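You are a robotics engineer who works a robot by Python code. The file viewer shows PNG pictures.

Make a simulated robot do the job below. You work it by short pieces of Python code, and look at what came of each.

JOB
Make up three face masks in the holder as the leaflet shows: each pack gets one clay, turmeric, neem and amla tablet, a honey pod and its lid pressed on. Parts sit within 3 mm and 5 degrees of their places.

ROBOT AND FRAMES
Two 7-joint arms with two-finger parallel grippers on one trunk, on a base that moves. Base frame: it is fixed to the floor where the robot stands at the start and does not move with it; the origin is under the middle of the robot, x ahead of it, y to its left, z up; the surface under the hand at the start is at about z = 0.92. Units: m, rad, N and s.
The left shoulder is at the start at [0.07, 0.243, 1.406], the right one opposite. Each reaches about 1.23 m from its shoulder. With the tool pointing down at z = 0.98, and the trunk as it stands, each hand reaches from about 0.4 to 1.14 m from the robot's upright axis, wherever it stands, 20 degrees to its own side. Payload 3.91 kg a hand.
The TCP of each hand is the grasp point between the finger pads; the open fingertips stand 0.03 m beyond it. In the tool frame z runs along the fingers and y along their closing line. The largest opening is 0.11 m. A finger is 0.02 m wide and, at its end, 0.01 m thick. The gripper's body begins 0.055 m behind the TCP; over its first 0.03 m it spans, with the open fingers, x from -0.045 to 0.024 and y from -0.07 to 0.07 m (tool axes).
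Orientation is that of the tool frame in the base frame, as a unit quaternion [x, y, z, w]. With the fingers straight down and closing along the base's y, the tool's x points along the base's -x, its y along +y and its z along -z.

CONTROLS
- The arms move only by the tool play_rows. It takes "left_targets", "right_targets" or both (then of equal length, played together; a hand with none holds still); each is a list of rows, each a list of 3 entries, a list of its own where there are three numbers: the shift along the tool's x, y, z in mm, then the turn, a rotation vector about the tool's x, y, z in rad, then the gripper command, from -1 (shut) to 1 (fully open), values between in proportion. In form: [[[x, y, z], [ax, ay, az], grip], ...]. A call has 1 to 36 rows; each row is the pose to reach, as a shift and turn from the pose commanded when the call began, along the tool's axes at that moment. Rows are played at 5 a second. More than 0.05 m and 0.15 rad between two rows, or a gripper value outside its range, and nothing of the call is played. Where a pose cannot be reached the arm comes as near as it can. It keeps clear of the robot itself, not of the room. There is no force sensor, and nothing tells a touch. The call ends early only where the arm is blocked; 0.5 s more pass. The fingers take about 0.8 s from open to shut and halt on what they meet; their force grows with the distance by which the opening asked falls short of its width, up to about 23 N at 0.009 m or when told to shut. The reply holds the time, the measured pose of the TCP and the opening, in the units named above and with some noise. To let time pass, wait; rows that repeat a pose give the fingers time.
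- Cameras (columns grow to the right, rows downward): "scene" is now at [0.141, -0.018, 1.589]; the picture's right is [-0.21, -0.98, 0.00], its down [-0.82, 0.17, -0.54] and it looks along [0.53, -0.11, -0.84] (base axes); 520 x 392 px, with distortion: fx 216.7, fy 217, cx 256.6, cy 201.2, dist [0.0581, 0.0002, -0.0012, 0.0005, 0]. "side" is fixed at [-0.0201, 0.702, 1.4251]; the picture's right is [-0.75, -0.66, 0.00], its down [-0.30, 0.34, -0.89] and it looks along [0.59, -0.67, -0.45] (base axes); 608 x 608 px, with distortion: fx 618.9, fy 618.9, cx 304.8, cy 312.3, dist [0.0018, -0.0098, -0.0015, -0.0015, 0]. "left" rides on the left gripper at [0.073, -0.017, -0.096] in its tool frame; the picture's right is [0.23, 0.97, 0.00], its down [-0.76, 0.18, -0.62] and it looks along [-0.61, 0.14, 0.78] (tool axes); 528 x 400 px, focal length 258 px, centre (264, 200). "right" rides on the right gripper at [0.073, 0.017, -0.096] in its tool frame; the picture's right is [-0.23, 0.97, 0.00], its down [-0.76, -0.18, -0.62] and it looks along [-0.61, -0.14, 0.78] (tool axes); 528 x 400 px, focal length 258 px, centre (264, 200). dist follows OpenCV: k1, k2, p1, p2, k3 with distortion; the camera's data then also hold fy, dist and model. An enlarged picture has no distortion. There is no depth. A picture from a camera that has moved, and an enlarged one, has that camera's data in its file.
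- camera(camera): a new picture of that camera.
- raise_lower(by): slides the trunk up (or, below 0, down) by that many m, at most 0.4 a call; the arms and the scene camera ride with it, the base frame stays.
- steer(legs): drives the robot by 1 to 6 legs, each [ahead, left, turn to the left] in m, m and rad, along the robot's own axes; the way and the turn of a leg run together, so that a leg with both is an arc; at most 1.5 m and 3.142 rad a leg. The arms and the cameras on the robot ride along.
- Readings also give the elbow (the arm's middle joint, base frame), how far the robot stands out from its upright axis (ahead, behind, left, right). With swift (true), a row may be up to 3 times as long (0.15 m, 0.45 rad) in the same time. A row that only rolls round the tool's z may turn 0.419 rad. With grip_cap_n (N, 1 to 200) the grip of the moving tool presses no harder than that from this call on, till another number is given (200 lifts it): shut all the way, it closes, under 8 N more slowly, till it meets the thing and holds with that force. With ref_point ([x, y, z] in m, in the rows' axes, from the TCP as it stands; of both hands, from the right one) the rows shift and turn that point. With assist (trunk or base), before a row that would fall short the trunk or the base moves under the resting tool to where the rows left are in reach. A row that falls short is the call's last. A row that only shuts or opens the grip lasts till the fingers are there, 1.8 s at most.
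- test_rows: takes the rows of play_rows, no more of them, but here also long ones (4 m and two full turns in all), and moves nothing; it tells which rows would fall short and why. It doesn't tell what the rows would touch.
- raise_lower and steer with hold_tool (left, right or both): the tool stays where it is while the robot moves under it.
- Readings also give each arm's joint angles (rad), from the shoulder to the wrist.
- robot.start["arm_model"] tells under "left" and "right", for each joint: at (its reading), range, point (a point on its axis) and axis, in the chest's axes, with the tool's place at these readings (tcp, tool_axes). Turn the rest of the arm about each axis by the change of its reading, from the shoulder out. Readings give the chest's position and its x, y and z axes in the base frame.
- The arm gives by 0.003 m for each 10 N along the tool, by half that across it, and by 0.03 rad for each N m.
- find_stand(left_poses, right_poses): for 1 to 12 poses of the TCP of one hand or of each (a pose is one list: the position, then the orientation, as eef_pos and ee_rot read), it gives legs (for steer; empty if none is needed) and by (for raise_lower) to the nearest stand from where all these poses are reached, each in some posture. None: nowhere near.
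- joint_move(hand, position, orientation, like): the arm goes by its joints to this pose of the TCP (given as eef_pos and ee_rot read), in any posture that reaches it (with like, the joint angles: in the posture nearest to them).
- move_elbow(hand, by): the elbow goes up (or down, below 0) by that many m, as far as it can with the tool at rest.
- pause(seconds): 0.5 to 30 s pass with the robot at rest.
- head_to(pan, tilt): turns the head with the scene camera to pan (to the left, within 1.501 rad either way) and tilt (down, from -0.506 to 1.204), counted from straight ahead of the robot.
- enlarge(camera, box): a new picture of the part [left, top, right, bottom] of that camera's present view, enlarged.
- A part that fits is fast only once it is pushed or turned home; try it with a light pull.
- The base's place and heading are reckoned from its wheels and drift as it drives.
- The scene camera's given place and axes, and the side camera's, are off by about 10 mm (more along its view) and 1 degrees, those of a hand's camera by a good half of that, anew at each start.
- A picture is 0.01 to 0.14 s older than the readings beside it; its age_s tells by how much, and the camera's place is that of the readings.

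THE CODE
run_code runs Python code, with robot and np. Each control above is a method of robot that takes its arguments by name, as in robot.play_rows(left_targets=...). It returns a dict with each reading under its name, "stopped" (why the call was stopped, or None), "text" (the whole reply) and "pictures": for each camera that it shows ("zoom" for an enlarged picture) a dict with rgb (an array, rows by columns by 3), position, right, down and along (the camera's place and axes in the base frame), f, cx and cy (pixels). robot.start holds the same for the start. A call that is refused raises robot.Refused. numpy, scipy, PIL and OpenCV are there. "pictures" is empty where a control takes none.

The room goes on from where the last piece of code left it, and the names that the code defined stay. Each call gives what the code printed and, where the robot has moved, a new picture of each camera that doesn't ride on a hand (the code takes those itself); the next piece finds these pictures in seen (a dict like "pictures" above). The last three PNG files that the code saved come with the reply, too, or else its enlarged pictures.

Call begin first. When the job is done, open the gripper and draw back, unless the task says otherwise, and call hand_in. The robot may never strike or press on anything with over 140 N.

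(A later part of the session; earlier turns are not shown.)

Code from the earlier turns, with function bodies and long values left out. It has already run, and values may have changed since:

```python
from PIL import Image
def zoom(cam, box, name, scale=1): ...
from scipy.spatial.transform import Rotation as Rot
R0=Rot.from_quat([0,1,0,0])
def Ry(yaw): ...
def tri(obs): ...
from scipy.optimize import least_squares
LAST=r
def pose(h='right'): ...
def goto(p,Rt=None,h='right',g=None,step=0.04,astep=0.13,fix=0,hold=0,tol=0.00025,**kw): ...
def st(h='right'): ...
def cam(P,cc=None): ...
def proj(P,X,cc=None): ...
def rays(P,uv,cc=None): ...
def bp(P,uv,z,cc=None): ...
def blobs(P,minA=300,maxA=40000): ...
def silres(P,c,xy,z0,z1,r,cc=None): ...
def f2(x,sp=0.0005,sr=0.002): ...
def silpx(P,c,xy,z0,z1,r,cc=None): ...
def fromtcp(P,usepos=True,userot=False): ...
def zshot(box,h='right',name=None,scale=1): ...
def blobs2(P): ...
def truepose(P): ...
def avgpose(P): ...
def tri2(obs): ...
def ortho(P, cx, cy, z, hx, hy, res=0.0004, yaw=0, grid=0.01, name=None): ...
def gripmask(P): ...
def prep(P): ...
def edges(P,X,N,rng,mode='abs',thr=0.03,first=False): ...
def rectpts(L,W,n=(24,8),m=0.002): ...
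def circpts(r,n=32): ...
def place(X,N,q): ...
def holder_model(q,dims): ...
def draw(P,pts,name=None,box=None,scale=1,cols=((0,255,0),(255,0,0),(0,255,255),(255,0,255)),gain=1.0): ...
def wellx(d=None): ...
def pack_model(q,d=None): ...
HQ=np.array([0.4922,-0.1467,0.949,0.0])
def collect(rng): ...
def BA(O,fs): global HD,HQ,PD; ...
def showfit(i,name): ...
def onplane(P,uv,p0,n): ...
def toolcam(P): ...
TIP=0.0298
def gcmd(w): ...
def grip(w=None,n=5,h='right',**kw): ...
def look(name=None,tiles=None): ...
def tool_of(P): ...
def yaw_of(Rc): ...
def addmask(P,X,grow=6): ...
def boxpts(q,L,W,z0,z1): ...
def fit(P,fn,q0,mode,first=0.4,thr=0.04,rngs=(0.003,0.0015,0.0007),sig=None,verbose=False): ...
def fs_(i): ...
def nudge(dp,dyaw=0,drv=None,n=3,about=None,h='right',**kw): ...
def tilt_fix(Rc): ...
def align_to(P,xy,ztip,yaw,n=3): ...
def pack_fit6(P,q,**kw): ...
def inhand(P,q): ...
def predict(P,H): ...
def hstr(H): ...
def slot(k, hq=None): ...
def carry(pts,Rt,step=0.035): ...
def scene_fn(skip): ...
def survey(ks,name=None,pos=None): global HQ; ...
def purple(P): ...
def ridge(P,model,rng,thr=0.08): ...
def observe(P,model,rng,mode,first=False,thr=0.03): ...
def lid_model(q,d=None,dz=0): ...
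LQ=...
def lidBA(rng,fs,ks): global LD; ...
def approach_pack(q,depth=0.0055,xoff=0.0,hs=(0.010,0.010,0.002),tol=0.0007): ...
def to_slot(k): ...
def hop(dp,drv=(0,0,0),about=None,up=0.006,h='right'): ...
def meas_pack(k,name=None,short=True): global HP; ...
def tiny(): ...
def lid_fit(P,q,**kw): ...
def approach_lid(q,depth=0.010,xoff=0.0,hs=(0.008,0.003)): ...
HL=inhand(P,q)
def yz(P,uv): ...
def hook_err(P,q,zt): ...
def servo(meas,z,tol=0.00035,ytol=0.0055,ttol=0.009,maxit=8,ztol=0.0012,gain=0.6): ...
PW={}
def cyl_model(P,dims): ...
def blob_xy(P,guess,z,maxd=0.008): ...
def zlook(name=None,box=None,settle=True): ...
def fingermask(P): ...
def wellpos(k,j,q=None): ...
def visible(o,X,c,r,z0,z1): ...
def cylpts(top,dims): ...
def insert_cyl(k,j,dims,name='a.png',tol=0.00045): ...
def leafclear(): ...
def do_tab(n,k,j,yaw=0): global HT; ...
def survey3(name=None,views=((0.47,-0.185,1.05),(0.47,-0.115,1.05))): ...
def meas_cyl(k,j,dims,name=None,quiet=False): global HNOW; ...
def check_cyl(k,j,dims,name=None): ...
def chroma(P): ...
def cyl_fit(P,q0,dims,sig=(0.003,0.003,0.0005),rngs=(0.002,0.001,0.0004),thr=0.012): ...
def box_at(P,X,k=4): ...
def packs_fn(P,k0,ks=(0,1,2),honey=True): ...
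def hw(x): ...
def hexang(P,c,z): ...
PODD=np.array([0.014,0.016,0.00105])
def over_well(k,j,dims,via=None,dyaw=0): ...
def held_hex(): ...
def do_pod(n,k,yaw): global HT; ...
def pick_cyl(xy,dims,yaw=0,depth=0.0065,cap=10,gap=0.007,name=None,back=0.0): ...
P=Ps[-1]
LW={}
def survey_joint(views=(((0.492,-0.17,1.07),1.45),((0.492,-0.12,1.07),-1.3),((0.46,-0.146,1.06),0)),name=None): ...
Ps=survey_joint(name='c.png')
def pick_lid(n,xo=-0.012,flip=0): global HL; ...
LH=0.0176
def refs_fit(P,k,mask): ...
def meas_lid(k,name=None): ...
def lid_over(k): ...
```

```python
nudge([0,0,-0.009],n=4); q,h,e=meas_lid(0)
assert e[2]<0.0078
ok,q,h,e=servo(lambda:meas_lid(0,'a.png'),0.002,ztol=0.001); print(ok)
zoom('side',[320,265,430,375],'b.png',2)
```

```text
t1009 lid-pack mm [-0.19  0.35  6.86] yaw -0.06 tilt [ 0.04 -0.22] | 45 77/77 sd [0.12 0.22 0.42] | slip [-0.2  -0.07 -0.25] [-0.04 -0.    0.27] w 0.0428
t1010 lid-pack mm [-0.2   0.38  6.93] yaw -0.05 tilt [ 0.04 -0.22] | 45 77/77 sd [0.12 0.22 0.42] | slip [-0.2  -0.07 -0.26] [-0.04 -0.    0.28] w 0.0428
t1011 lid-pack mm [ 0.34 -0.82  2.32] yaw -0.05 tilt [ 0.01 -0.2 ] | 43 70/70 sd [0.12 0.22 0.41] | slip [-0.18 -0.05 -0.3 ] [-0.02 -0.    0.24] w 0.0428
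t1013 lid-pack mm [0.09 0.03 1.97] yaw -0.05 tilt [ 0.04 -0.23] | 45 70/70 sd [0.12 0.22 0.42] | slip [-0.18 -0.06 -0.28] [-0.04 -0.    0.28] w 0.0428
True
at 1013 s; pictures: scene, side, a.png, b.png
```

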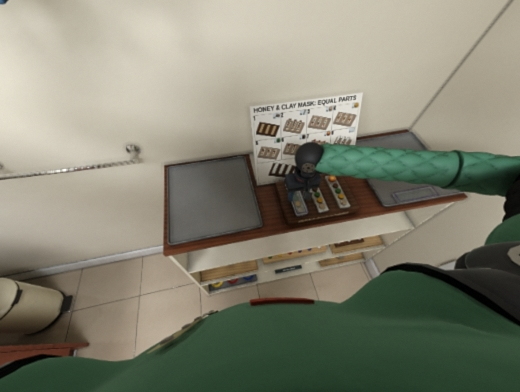

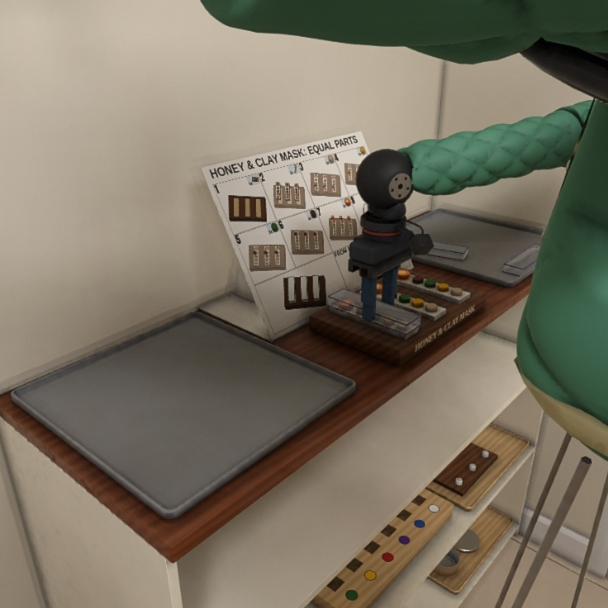

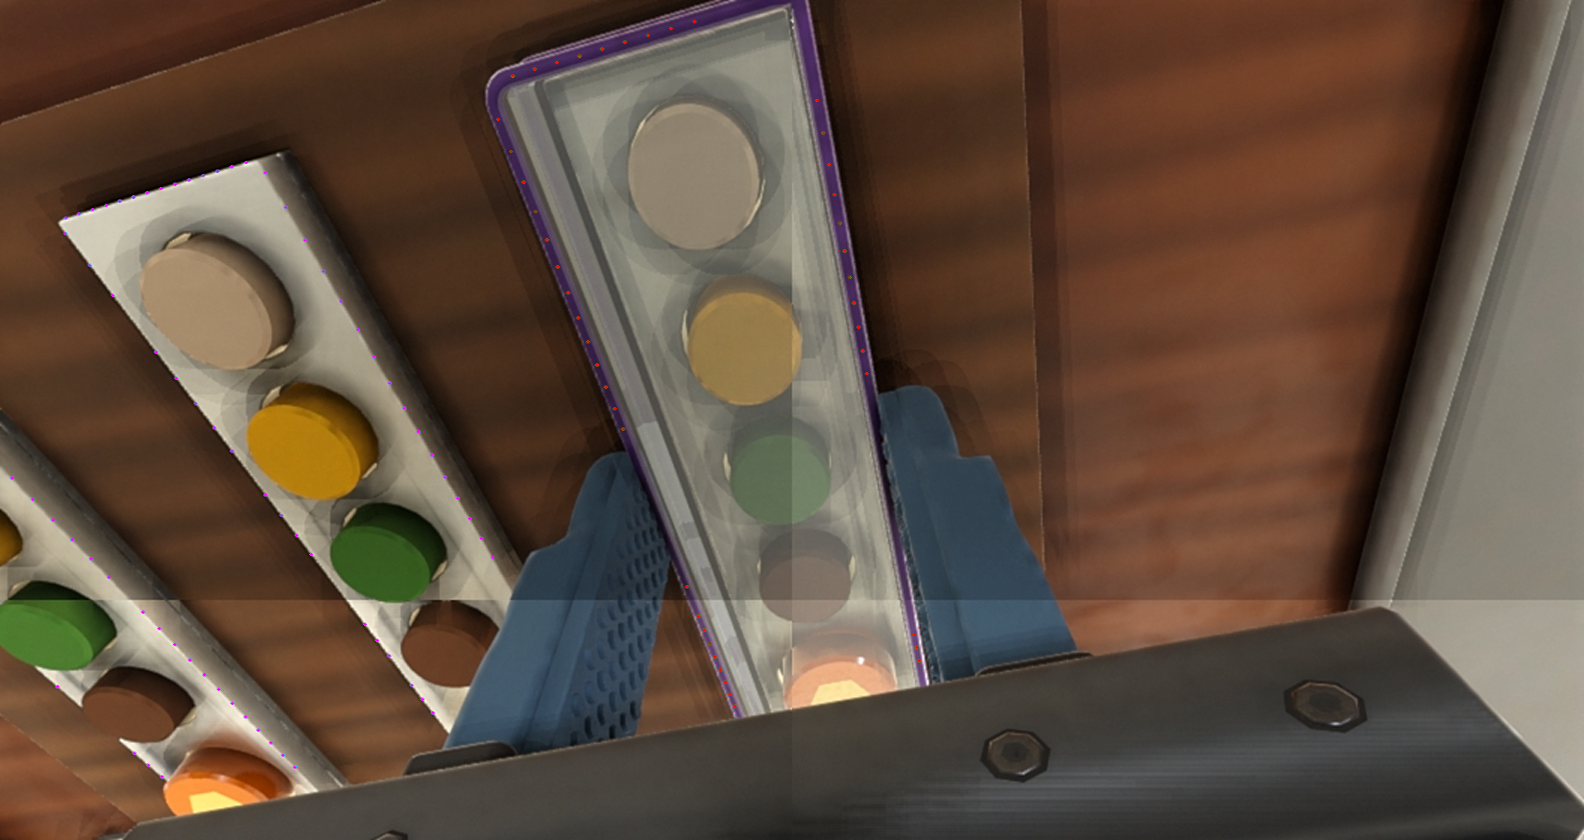

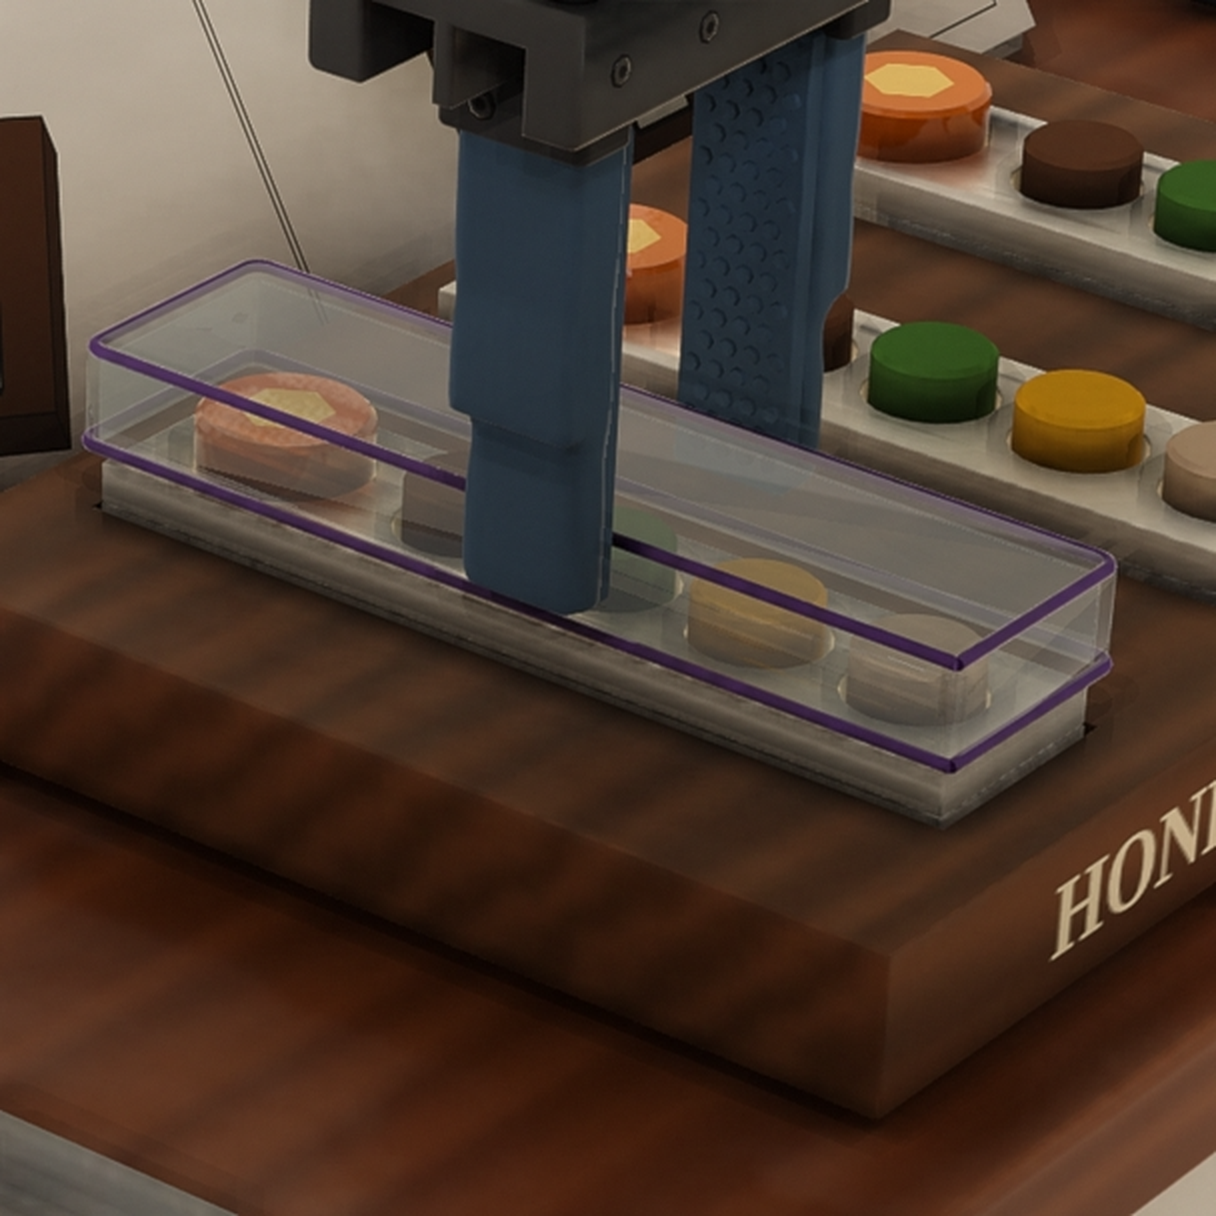

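```python
z0=e[2]; cmd=0
for d in(0.0032,0.002,0.002):
    nudge([-e[0]*0.25,-e[1]*0.25,-d]); cmd+=d; q,h,e=meas_lid(0,'a.png'); print('    commanded',round((z0-cmd)*1000,1))
    if e[2]-(z0-cmd)>0.0018: break
zoom('side',[320,265,430,375],'b.png',2)
```

```text
t1014 lid-pack mm [ 0.11  0.14 -0.91] yaw -0.06 tilt [ 0.05 -0.19] | 45 69/69 sd [0.12 0.22 0.41] | slip [-0.18 -0.08 -0.24] [-0.04 -0.    0.3 ] w 0.0428
    commanded -1.2
t1016 lid-pack mm [-0.27  0.52 -3.79] yaw -0.04 tilt [ 0.06 -0.2 ] | 45 68/68 sd [0.12 0.22 0.41] | slip [-0.17 -0.06 -0.31] [-0.03 -0.    0.28] w 0.0428
    commanded -3.2
t1017 lid-pack mm [-0.29  0.04 -5.51] yaw -0.07 tilt [ 0.01 -0.17] | 44 67/67 sd [0.12 0.23 0.41] | slip [-0.16 -0.06 -0.3 ] [-0.04 -0.    0.31] w 0.0428
    commanded -5.2
at 1017 s; pictures: scene, side, a.png, b.png
```

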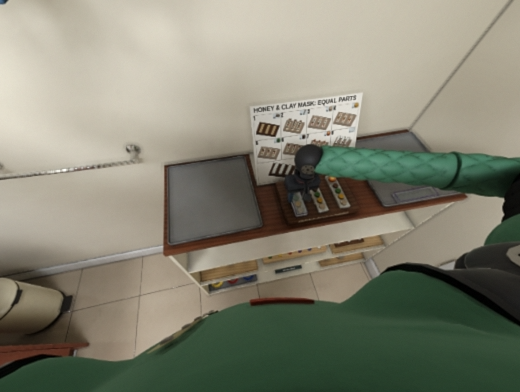

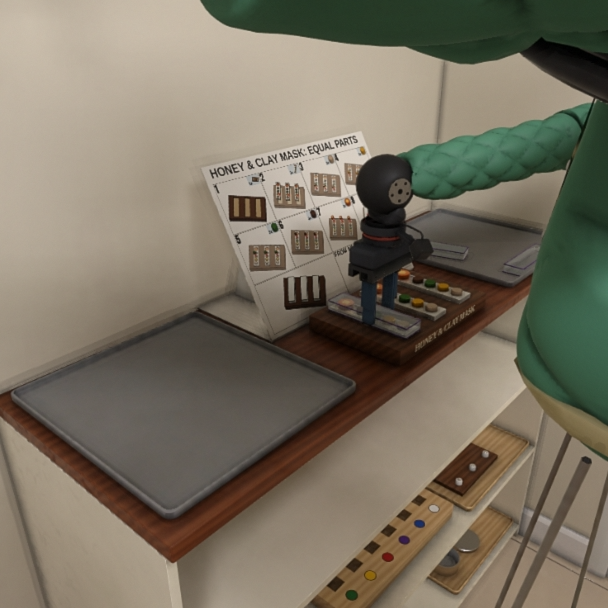

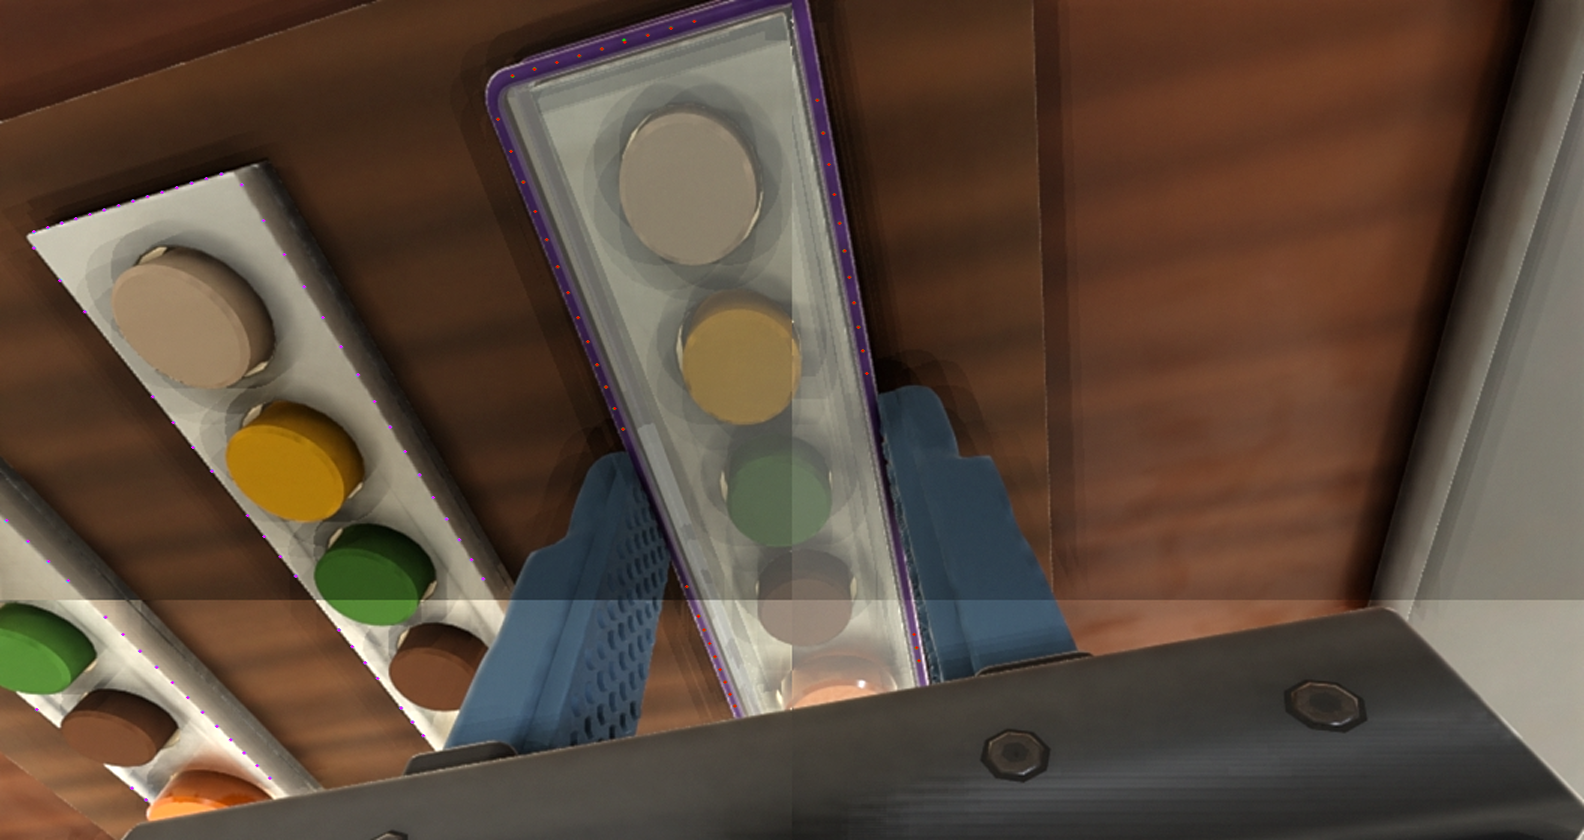

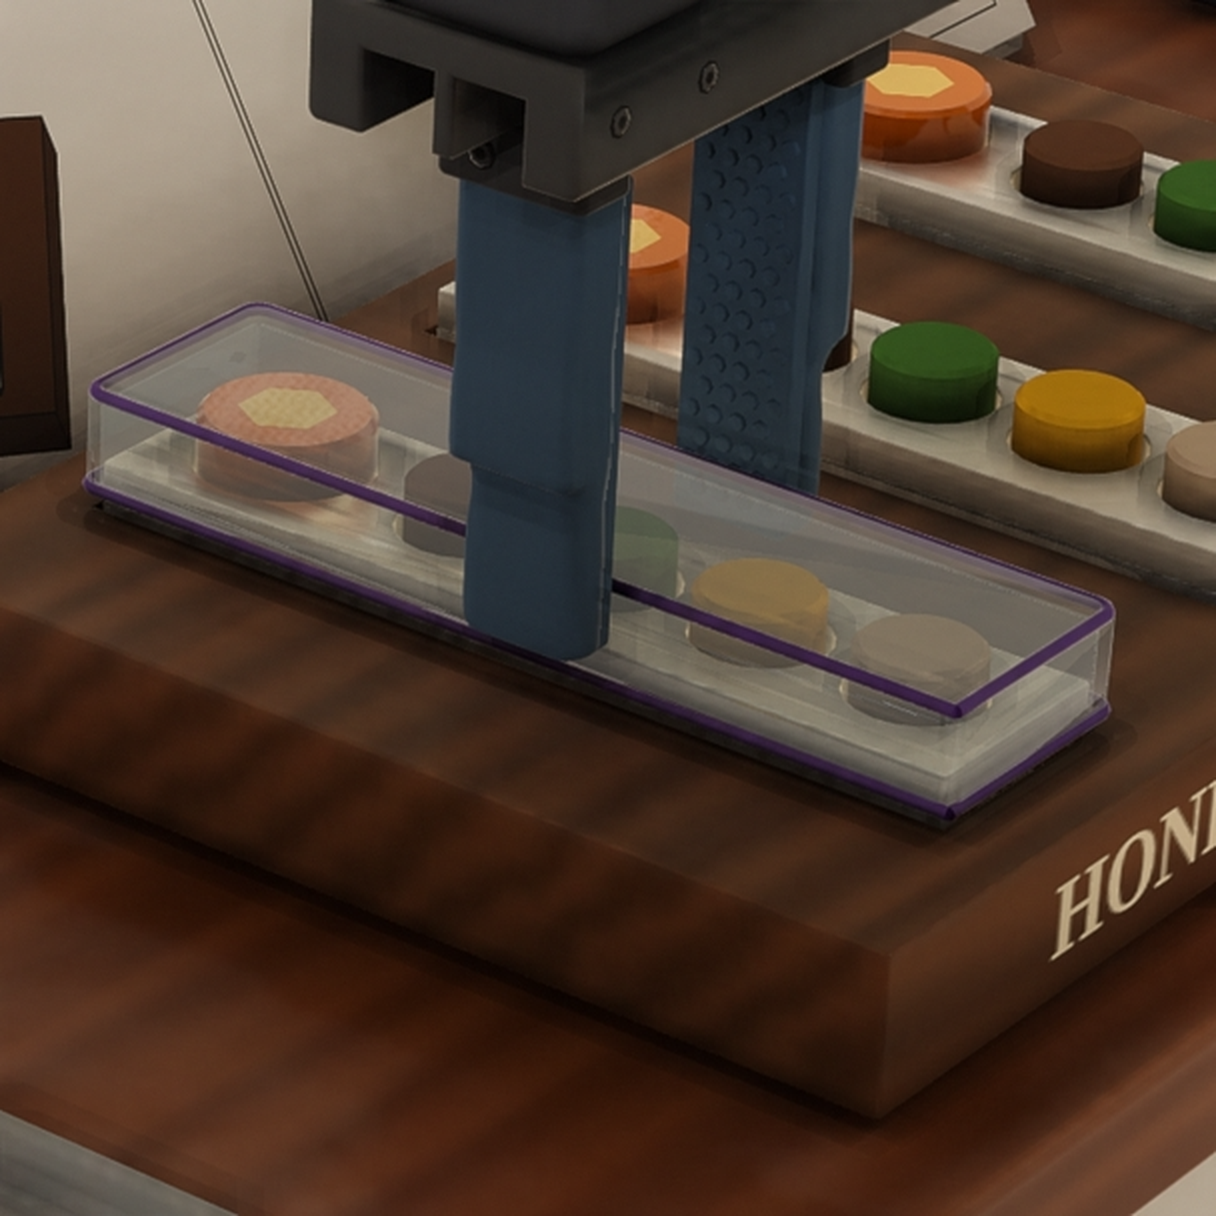

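```python
for d in(0.0015,0.0015,0.0015,0.0015):
    nudge([0,0,-d]); cmd+=d; q,h,e=meas_lid(0,'a.png'); print('    commanded',round((z0-cmd)*1000,1),pose()[0])
    if e[2]-(z0-cmd)>0.0025: break
zoom('side',[320,265,430,375],'b.png',2)
```

```text
t1018 lid-pack mm [-0.25  0.13 -5.35] yaw -0.07 tilt [-0.08 -0.12] | 45 66/67 sd [0.12 0.23 0.41] | slip [-0.17 -0.08 -0.28] [-0.04 -0.    0.33] w 0.0428
    commanded -6.7 [ 0.4817 -0.0605  0.9892]
t1020 lid-pack mm [-0.16  0.1  -5.36] yaw -0.05 tilt [ 0.   -0.16] | 45 67/67 sd [0.12 0.23 0.41] | slip [-0.17 -0.06 -0.34] [-0.03 -0.    0.27] w 0.0428
    commanded -8.2 [ 0.4817 -0.0606  0.9891]
at 1020 s; pictures: scene, side, a.png, b.png
```

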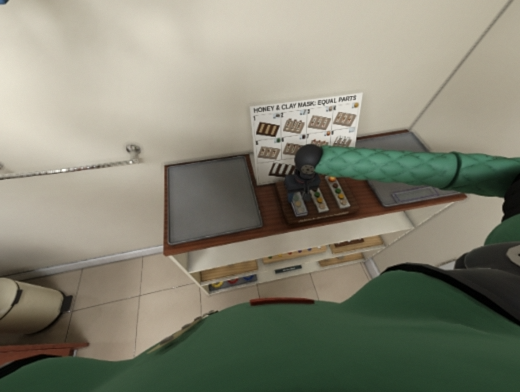

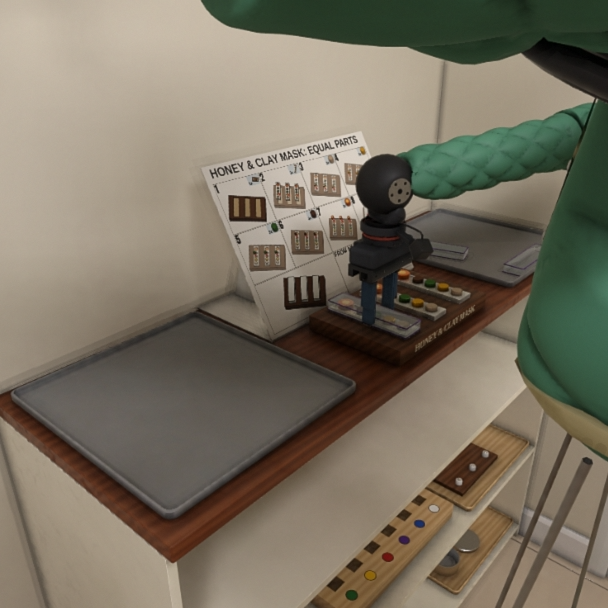

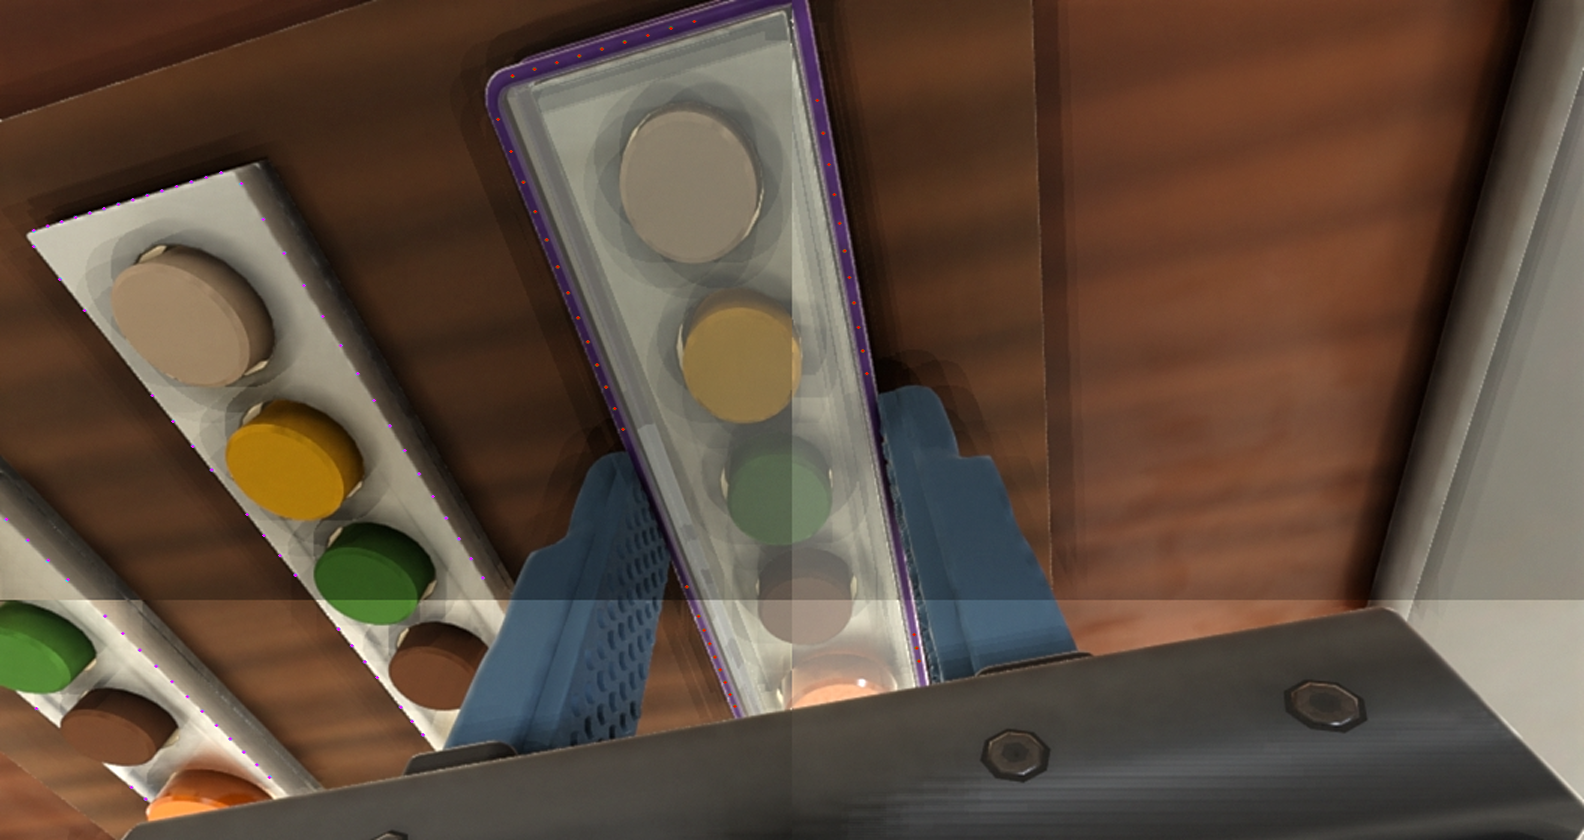

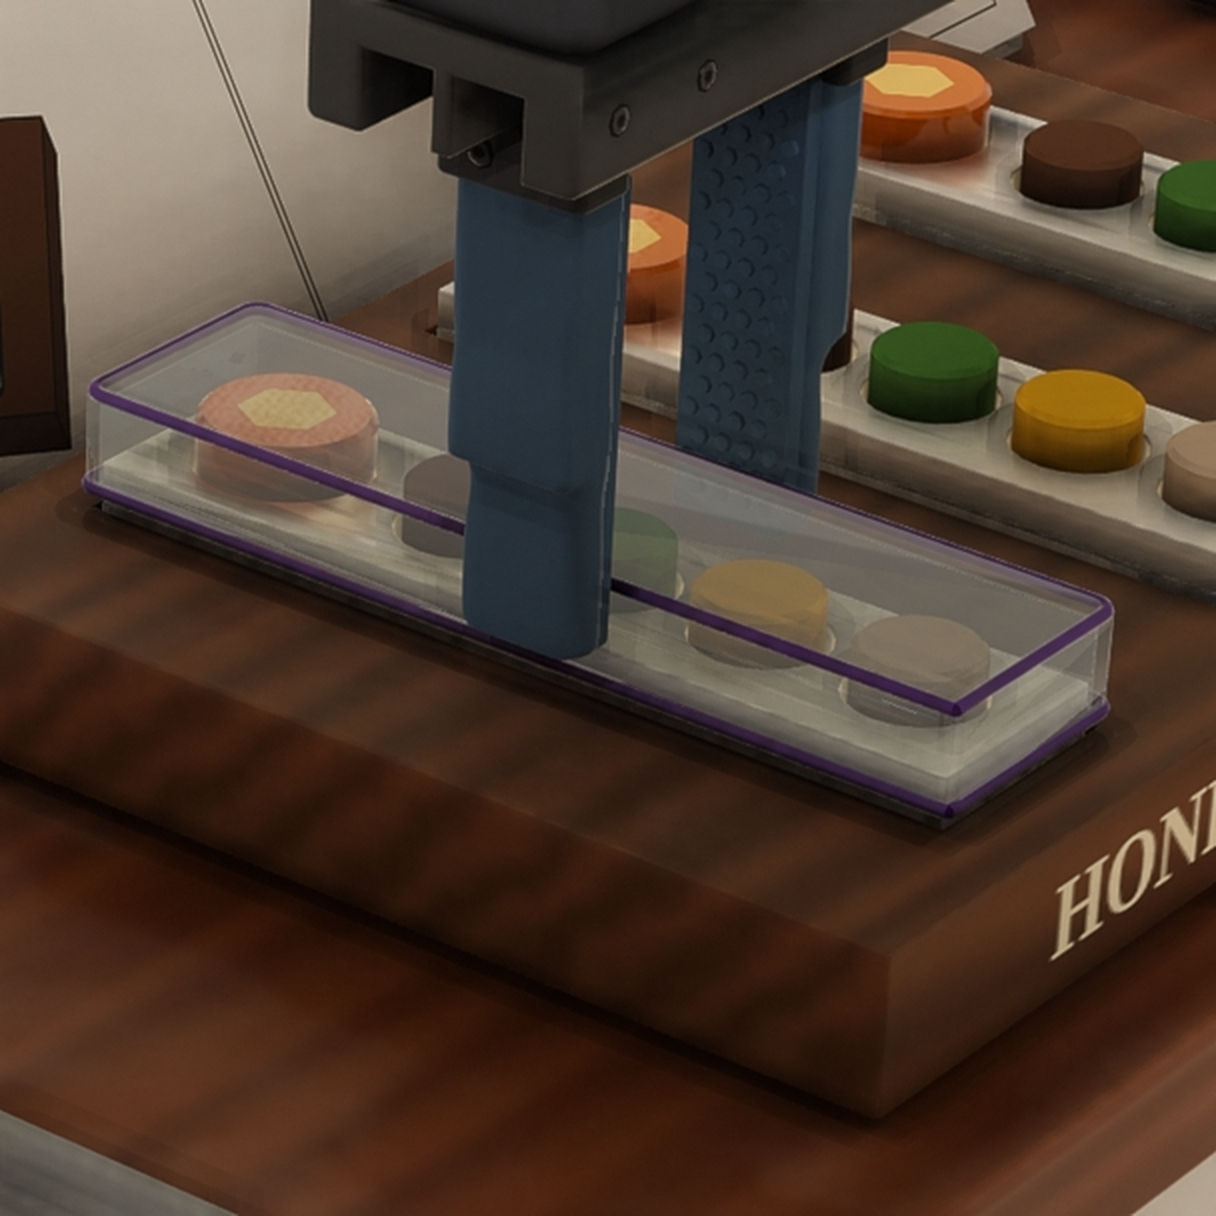

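```python
grip(None,n=3,grip_cap_n=200)
for d in(0.0015,0.0015,0.002):
    nudge([0,0,-d]); cmd+=d; q,h,e=meas_lid(0,'a.png'); print('    commanded',round((z0-cmd)*1000,1),pose()[0])
zoom('side',[320,265,430,375],'b.png',2)
```

```text
t1022 lid-pack mm [ 0.05  0.23 -5.38] yaw -0.05 tilt [-0.11 -0.12] | 44 65/65 sd [0.12 0.23 0.41] | slip [-0.18 -0.07 -0.34] [-0.03 -0.    0.34] w 0.0428
    commanded -9.7 [ 0.482  -0.0604  0.9891]
t1023 lid-pack mm [ 0.17  0.32 -5.34] yaw -0.03 tilt [-0.15 -0.17] | 44 66/66 sd [0.12 0.23 0.41] | slip [-0.17 -0.08 -0.34] [-0.03 -0.    0.34] w 0.0428
    commanded -11.2 [ 0.4821 -0.0603  0.989 ]
t1025 lid-pack mm [ 0.42  0.32 -5.39] yaw -0.04 tilt [-0.16 -0.17] | 44 66/66 sd [0.12 0.23 0.41] | slip [-0.17 -0.08 -0.33] [-0.03 -0.    0.34] w 0.0428
    commanded -13.2 [ 0.4824 -0.061   0.9889]
at 1025 s; pictures: scene, side, a.png, b.png
```

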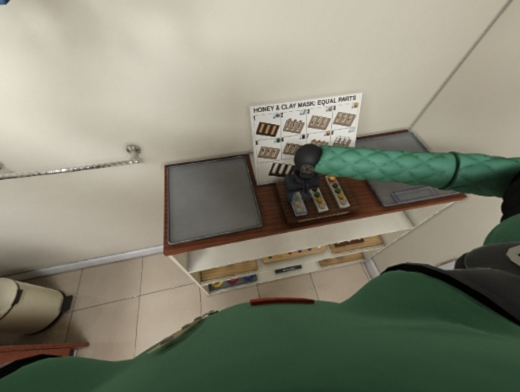

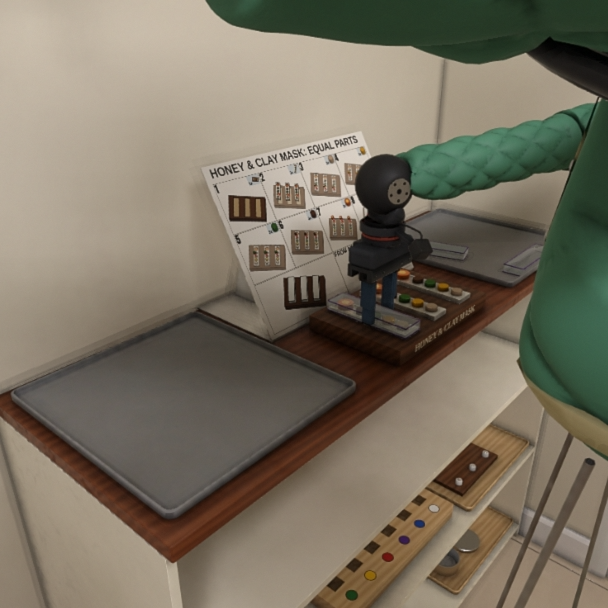

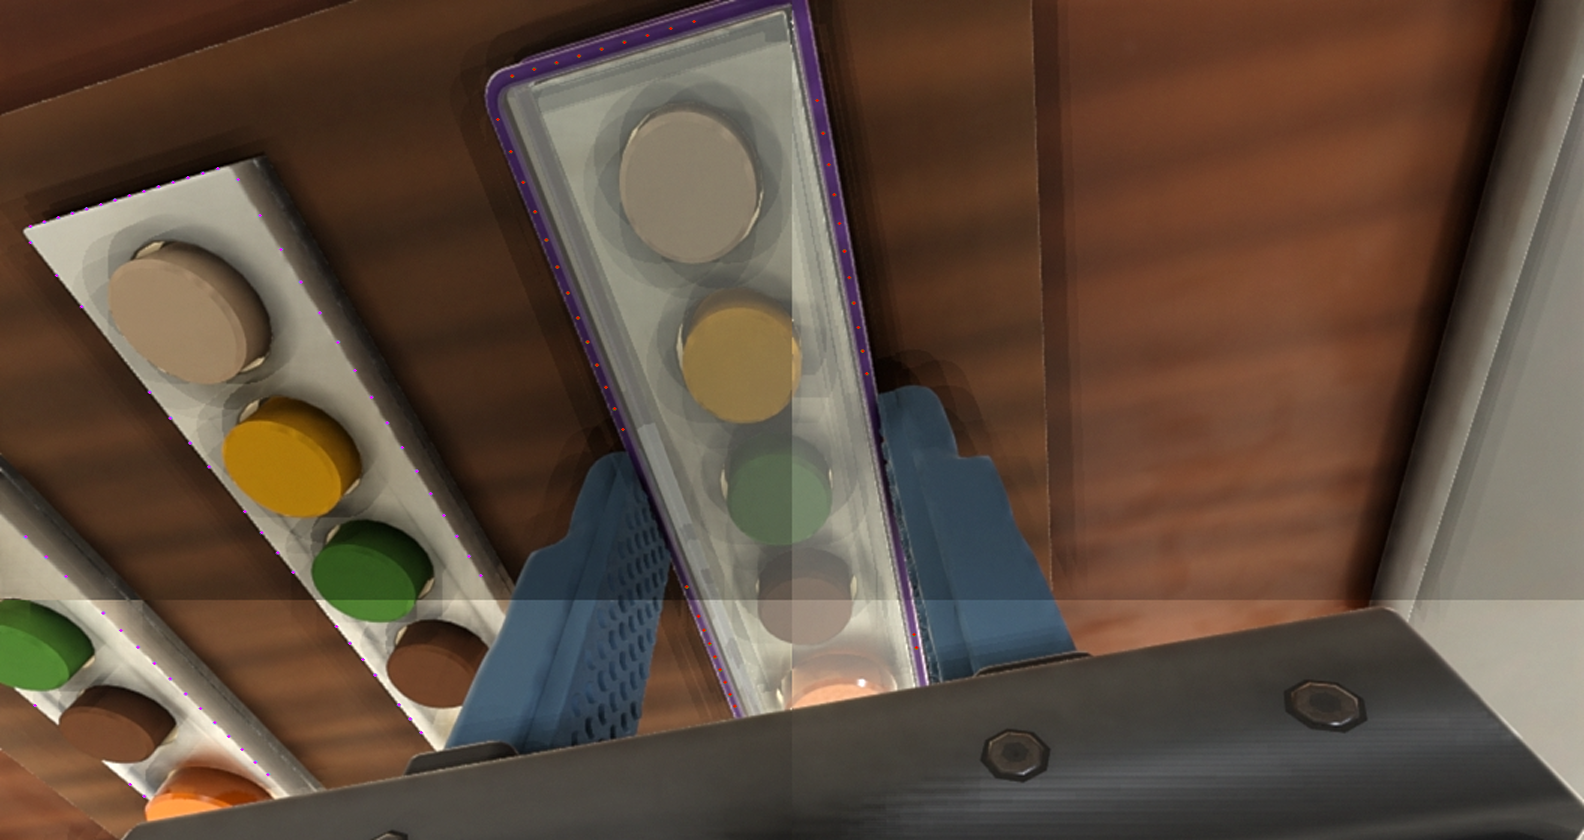

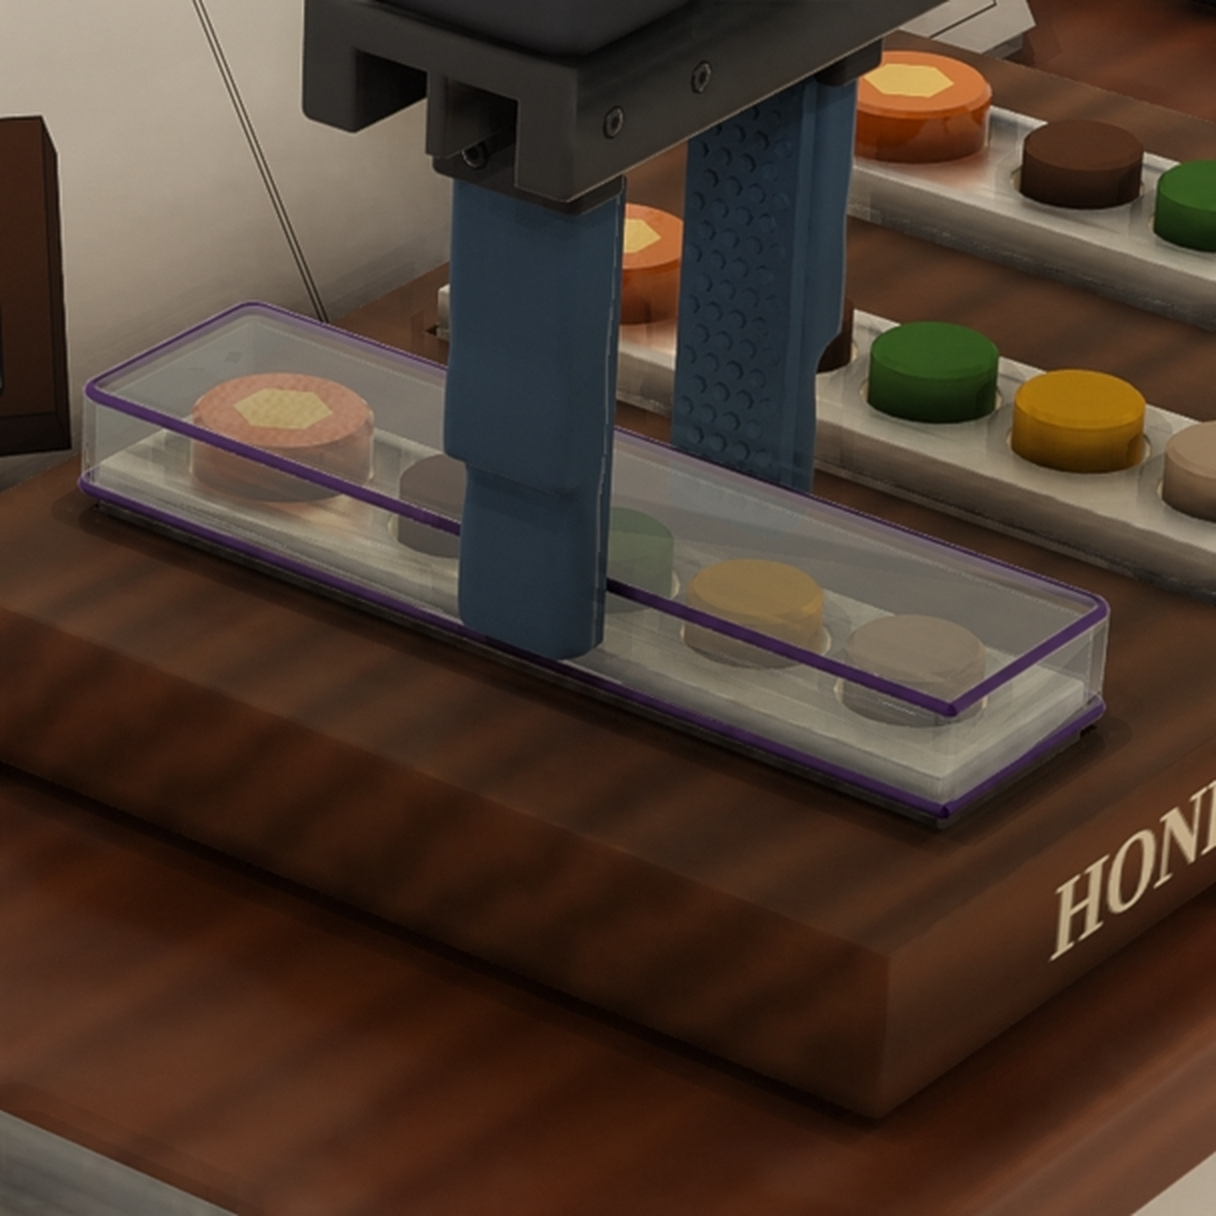

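```python
Za=zoom('side',[320,265,430,375],'c.png',1)
nudge([0,0,0.0078],n=4); cmd-=0.0078; q,h,e=meas_lid(0)
nudge([0,0,0.0025],n=3); cmd-=0.0025; q,h,e=meas_lid(0,'a.png')
Zb=zoom('side',[320,265,430,375],'b.png',2)
```

```text
t1026 lid-pack mm [-1.48 -0.62 -5.18] yaw -0.01 tilt [-0.01 -0.08] | 43 53/53 sd [1.99 0.23 0.41] | slip [-0.17 -0.04 -0.37] [ 0.   -0.    0.25] w 0.0428
t1028 lid-pack mm [ 0.17 -0.94 -2.58] yaw -0.01 tilt [ 0.04 -0.11] | 43 68/68 sd [0.12 0.22 0.41] | slip [-0.18 -0.04 -0.38] [-0.   -0.    0.25] w 0.0428
at 1028 s; pictures: scene, side, c.png, a.png, b.png
```

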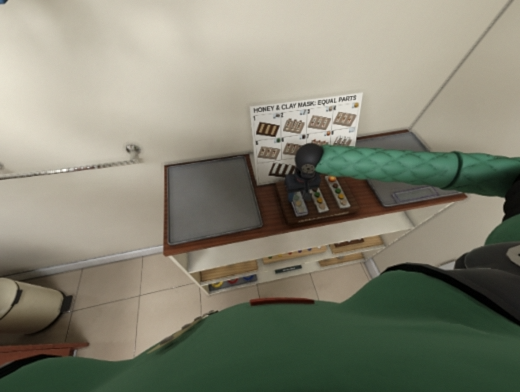

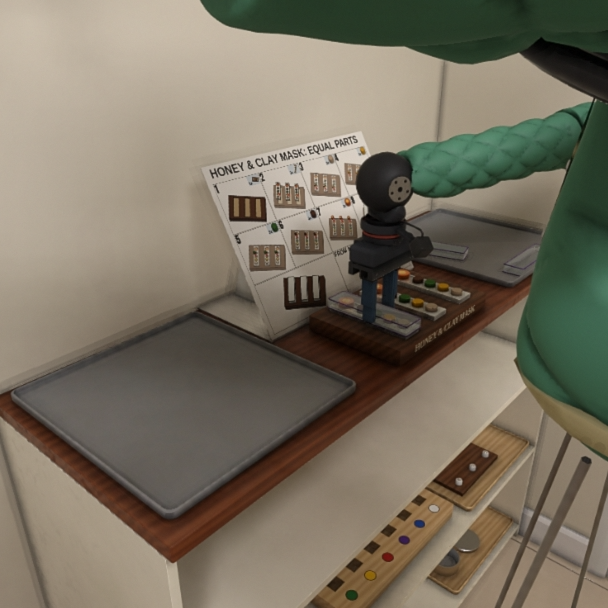

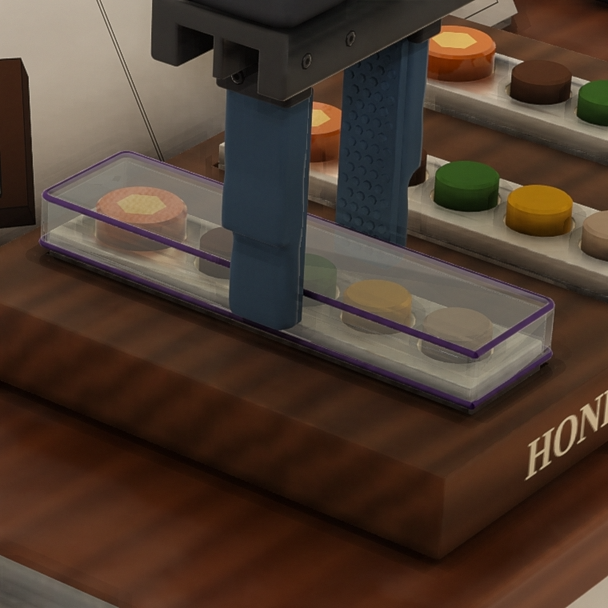

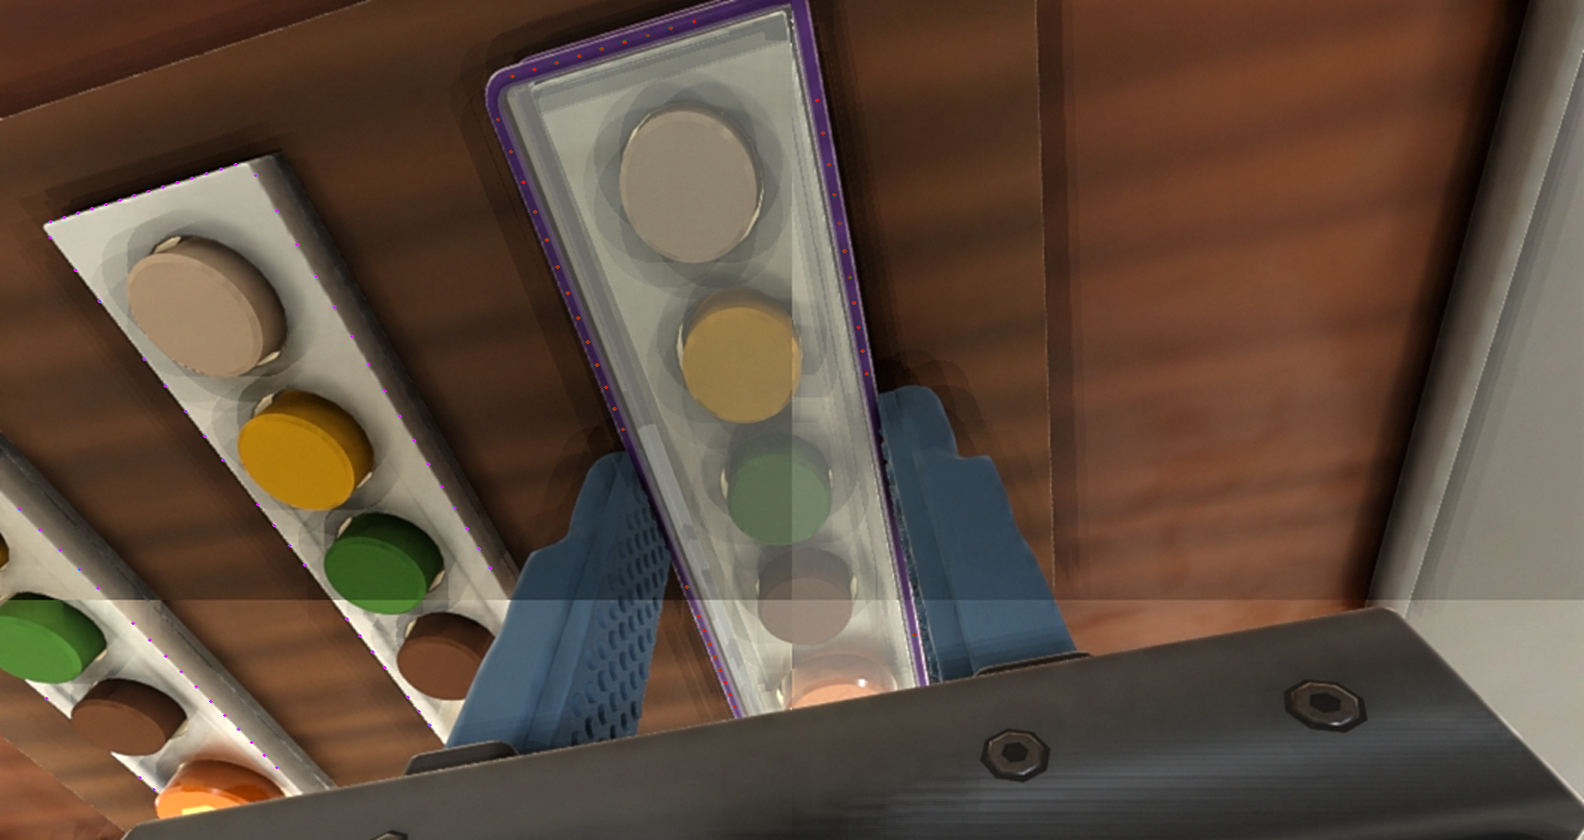

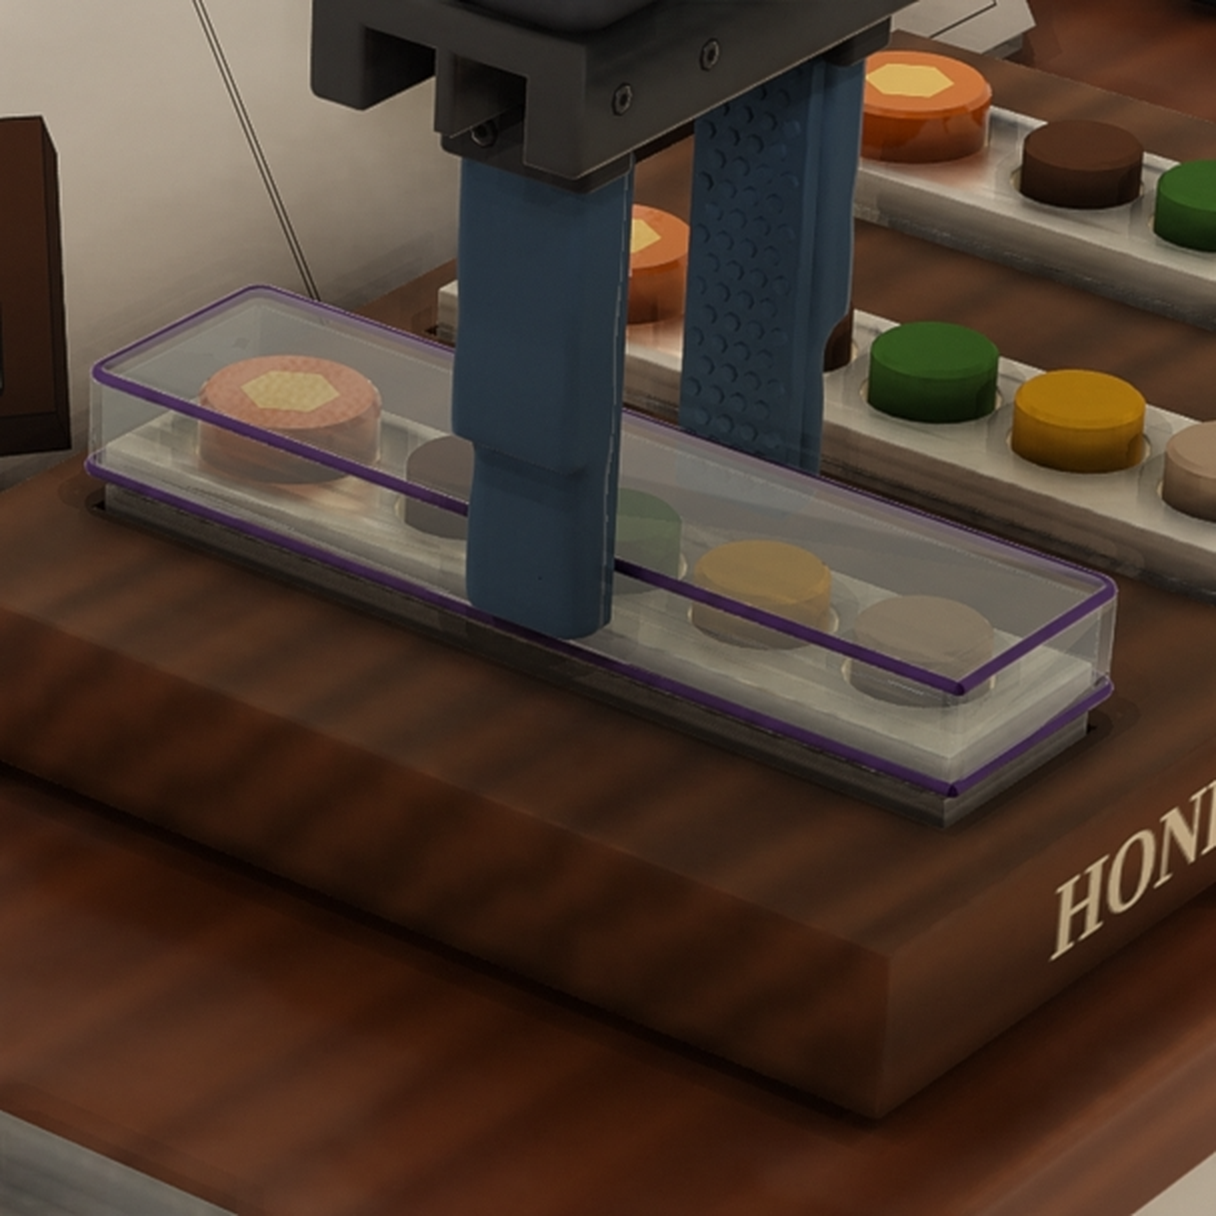

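```python
def set_back(k,e):
    nudge([-e[0]*0.3,-e[1]*0.3,-0.0054-e[2]-0.0015],n=3); q,h,e=meas_lid(k)
    assert e[2]<-0.0045
    nudge([0,0,0.001],n=2)
    grip(0.056,n=5); nudge([0,0,0.03],n=4)
    LW[k]=np.r_[PW[k][:2],PW[k][2]-0.0054+LH,PW[k][3],0,0]
set_back(0,e)
Ps=survey_joint(name='c.png')
pick_lid(1)
```

```text
t1029 lid-pack mm [ 0.43 -0.27 -5.26] yaw -0.04 tilt [-0.09 -0.13] | 43 68/68 sd [0.12 0.22 0.41] | slip [-0.17 -0.04 -0.41] [ 0.01 -0.    0.21] w 0.0428
('L', 0) vs slot [ 0.75  1.13 20.81] yaw -0.04 tilt [ 0.34 -0.04] n 206
('P', 1) vs slot [0.04 0.61 8.19] yaw 0.26 tilt [ 0. -0.] n 377
('P', 2) vs slot [-0.    0.36  8.22] yaw -0.15 tilt [-0.  0.] n 297
median res px 0.11826075739396708
right [ 0.6045 -0.4605  0.9918] rpy [-0.45  0.06 14.25] w 0.0524 q [0.817, 1.353, -1.199, 1.648, 1.372, -1.213, 0.054] elb [0.1373, -0.559, 1.3674] out [0.713, 0.27, 0.783, 0.843] t 1057.0
[ 0.6156 -0.4552  0.9427  0.2458] n83 inl82 med0.06 [ -0.4   3.  -11.5] [ 0.47  0.02 -0.11]
[ 0.6154 -0.4553  0.9427  0.2458] n74 inl73 med0.07 [ 0.  -0.8 -2.9] [-0.11  0.08 -0.14]
[ 0.6157 -0.455   0.9424  0.2465] n73 inl72 med0.08 [ -0.4  -0.1 -13.3] [-0.08  0.07 -0.13]
left [0.6 0.7 1.5] [ 0.06 -0.16  0.19] n63 inl61 med0.09
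held 0.0427 [-12.29   0.33  18.15] rpy [-0.01 -0.14  0.19] n42 inl41 med0.05
at 1066 s; pictures: scene, side, c.png, b.png
```

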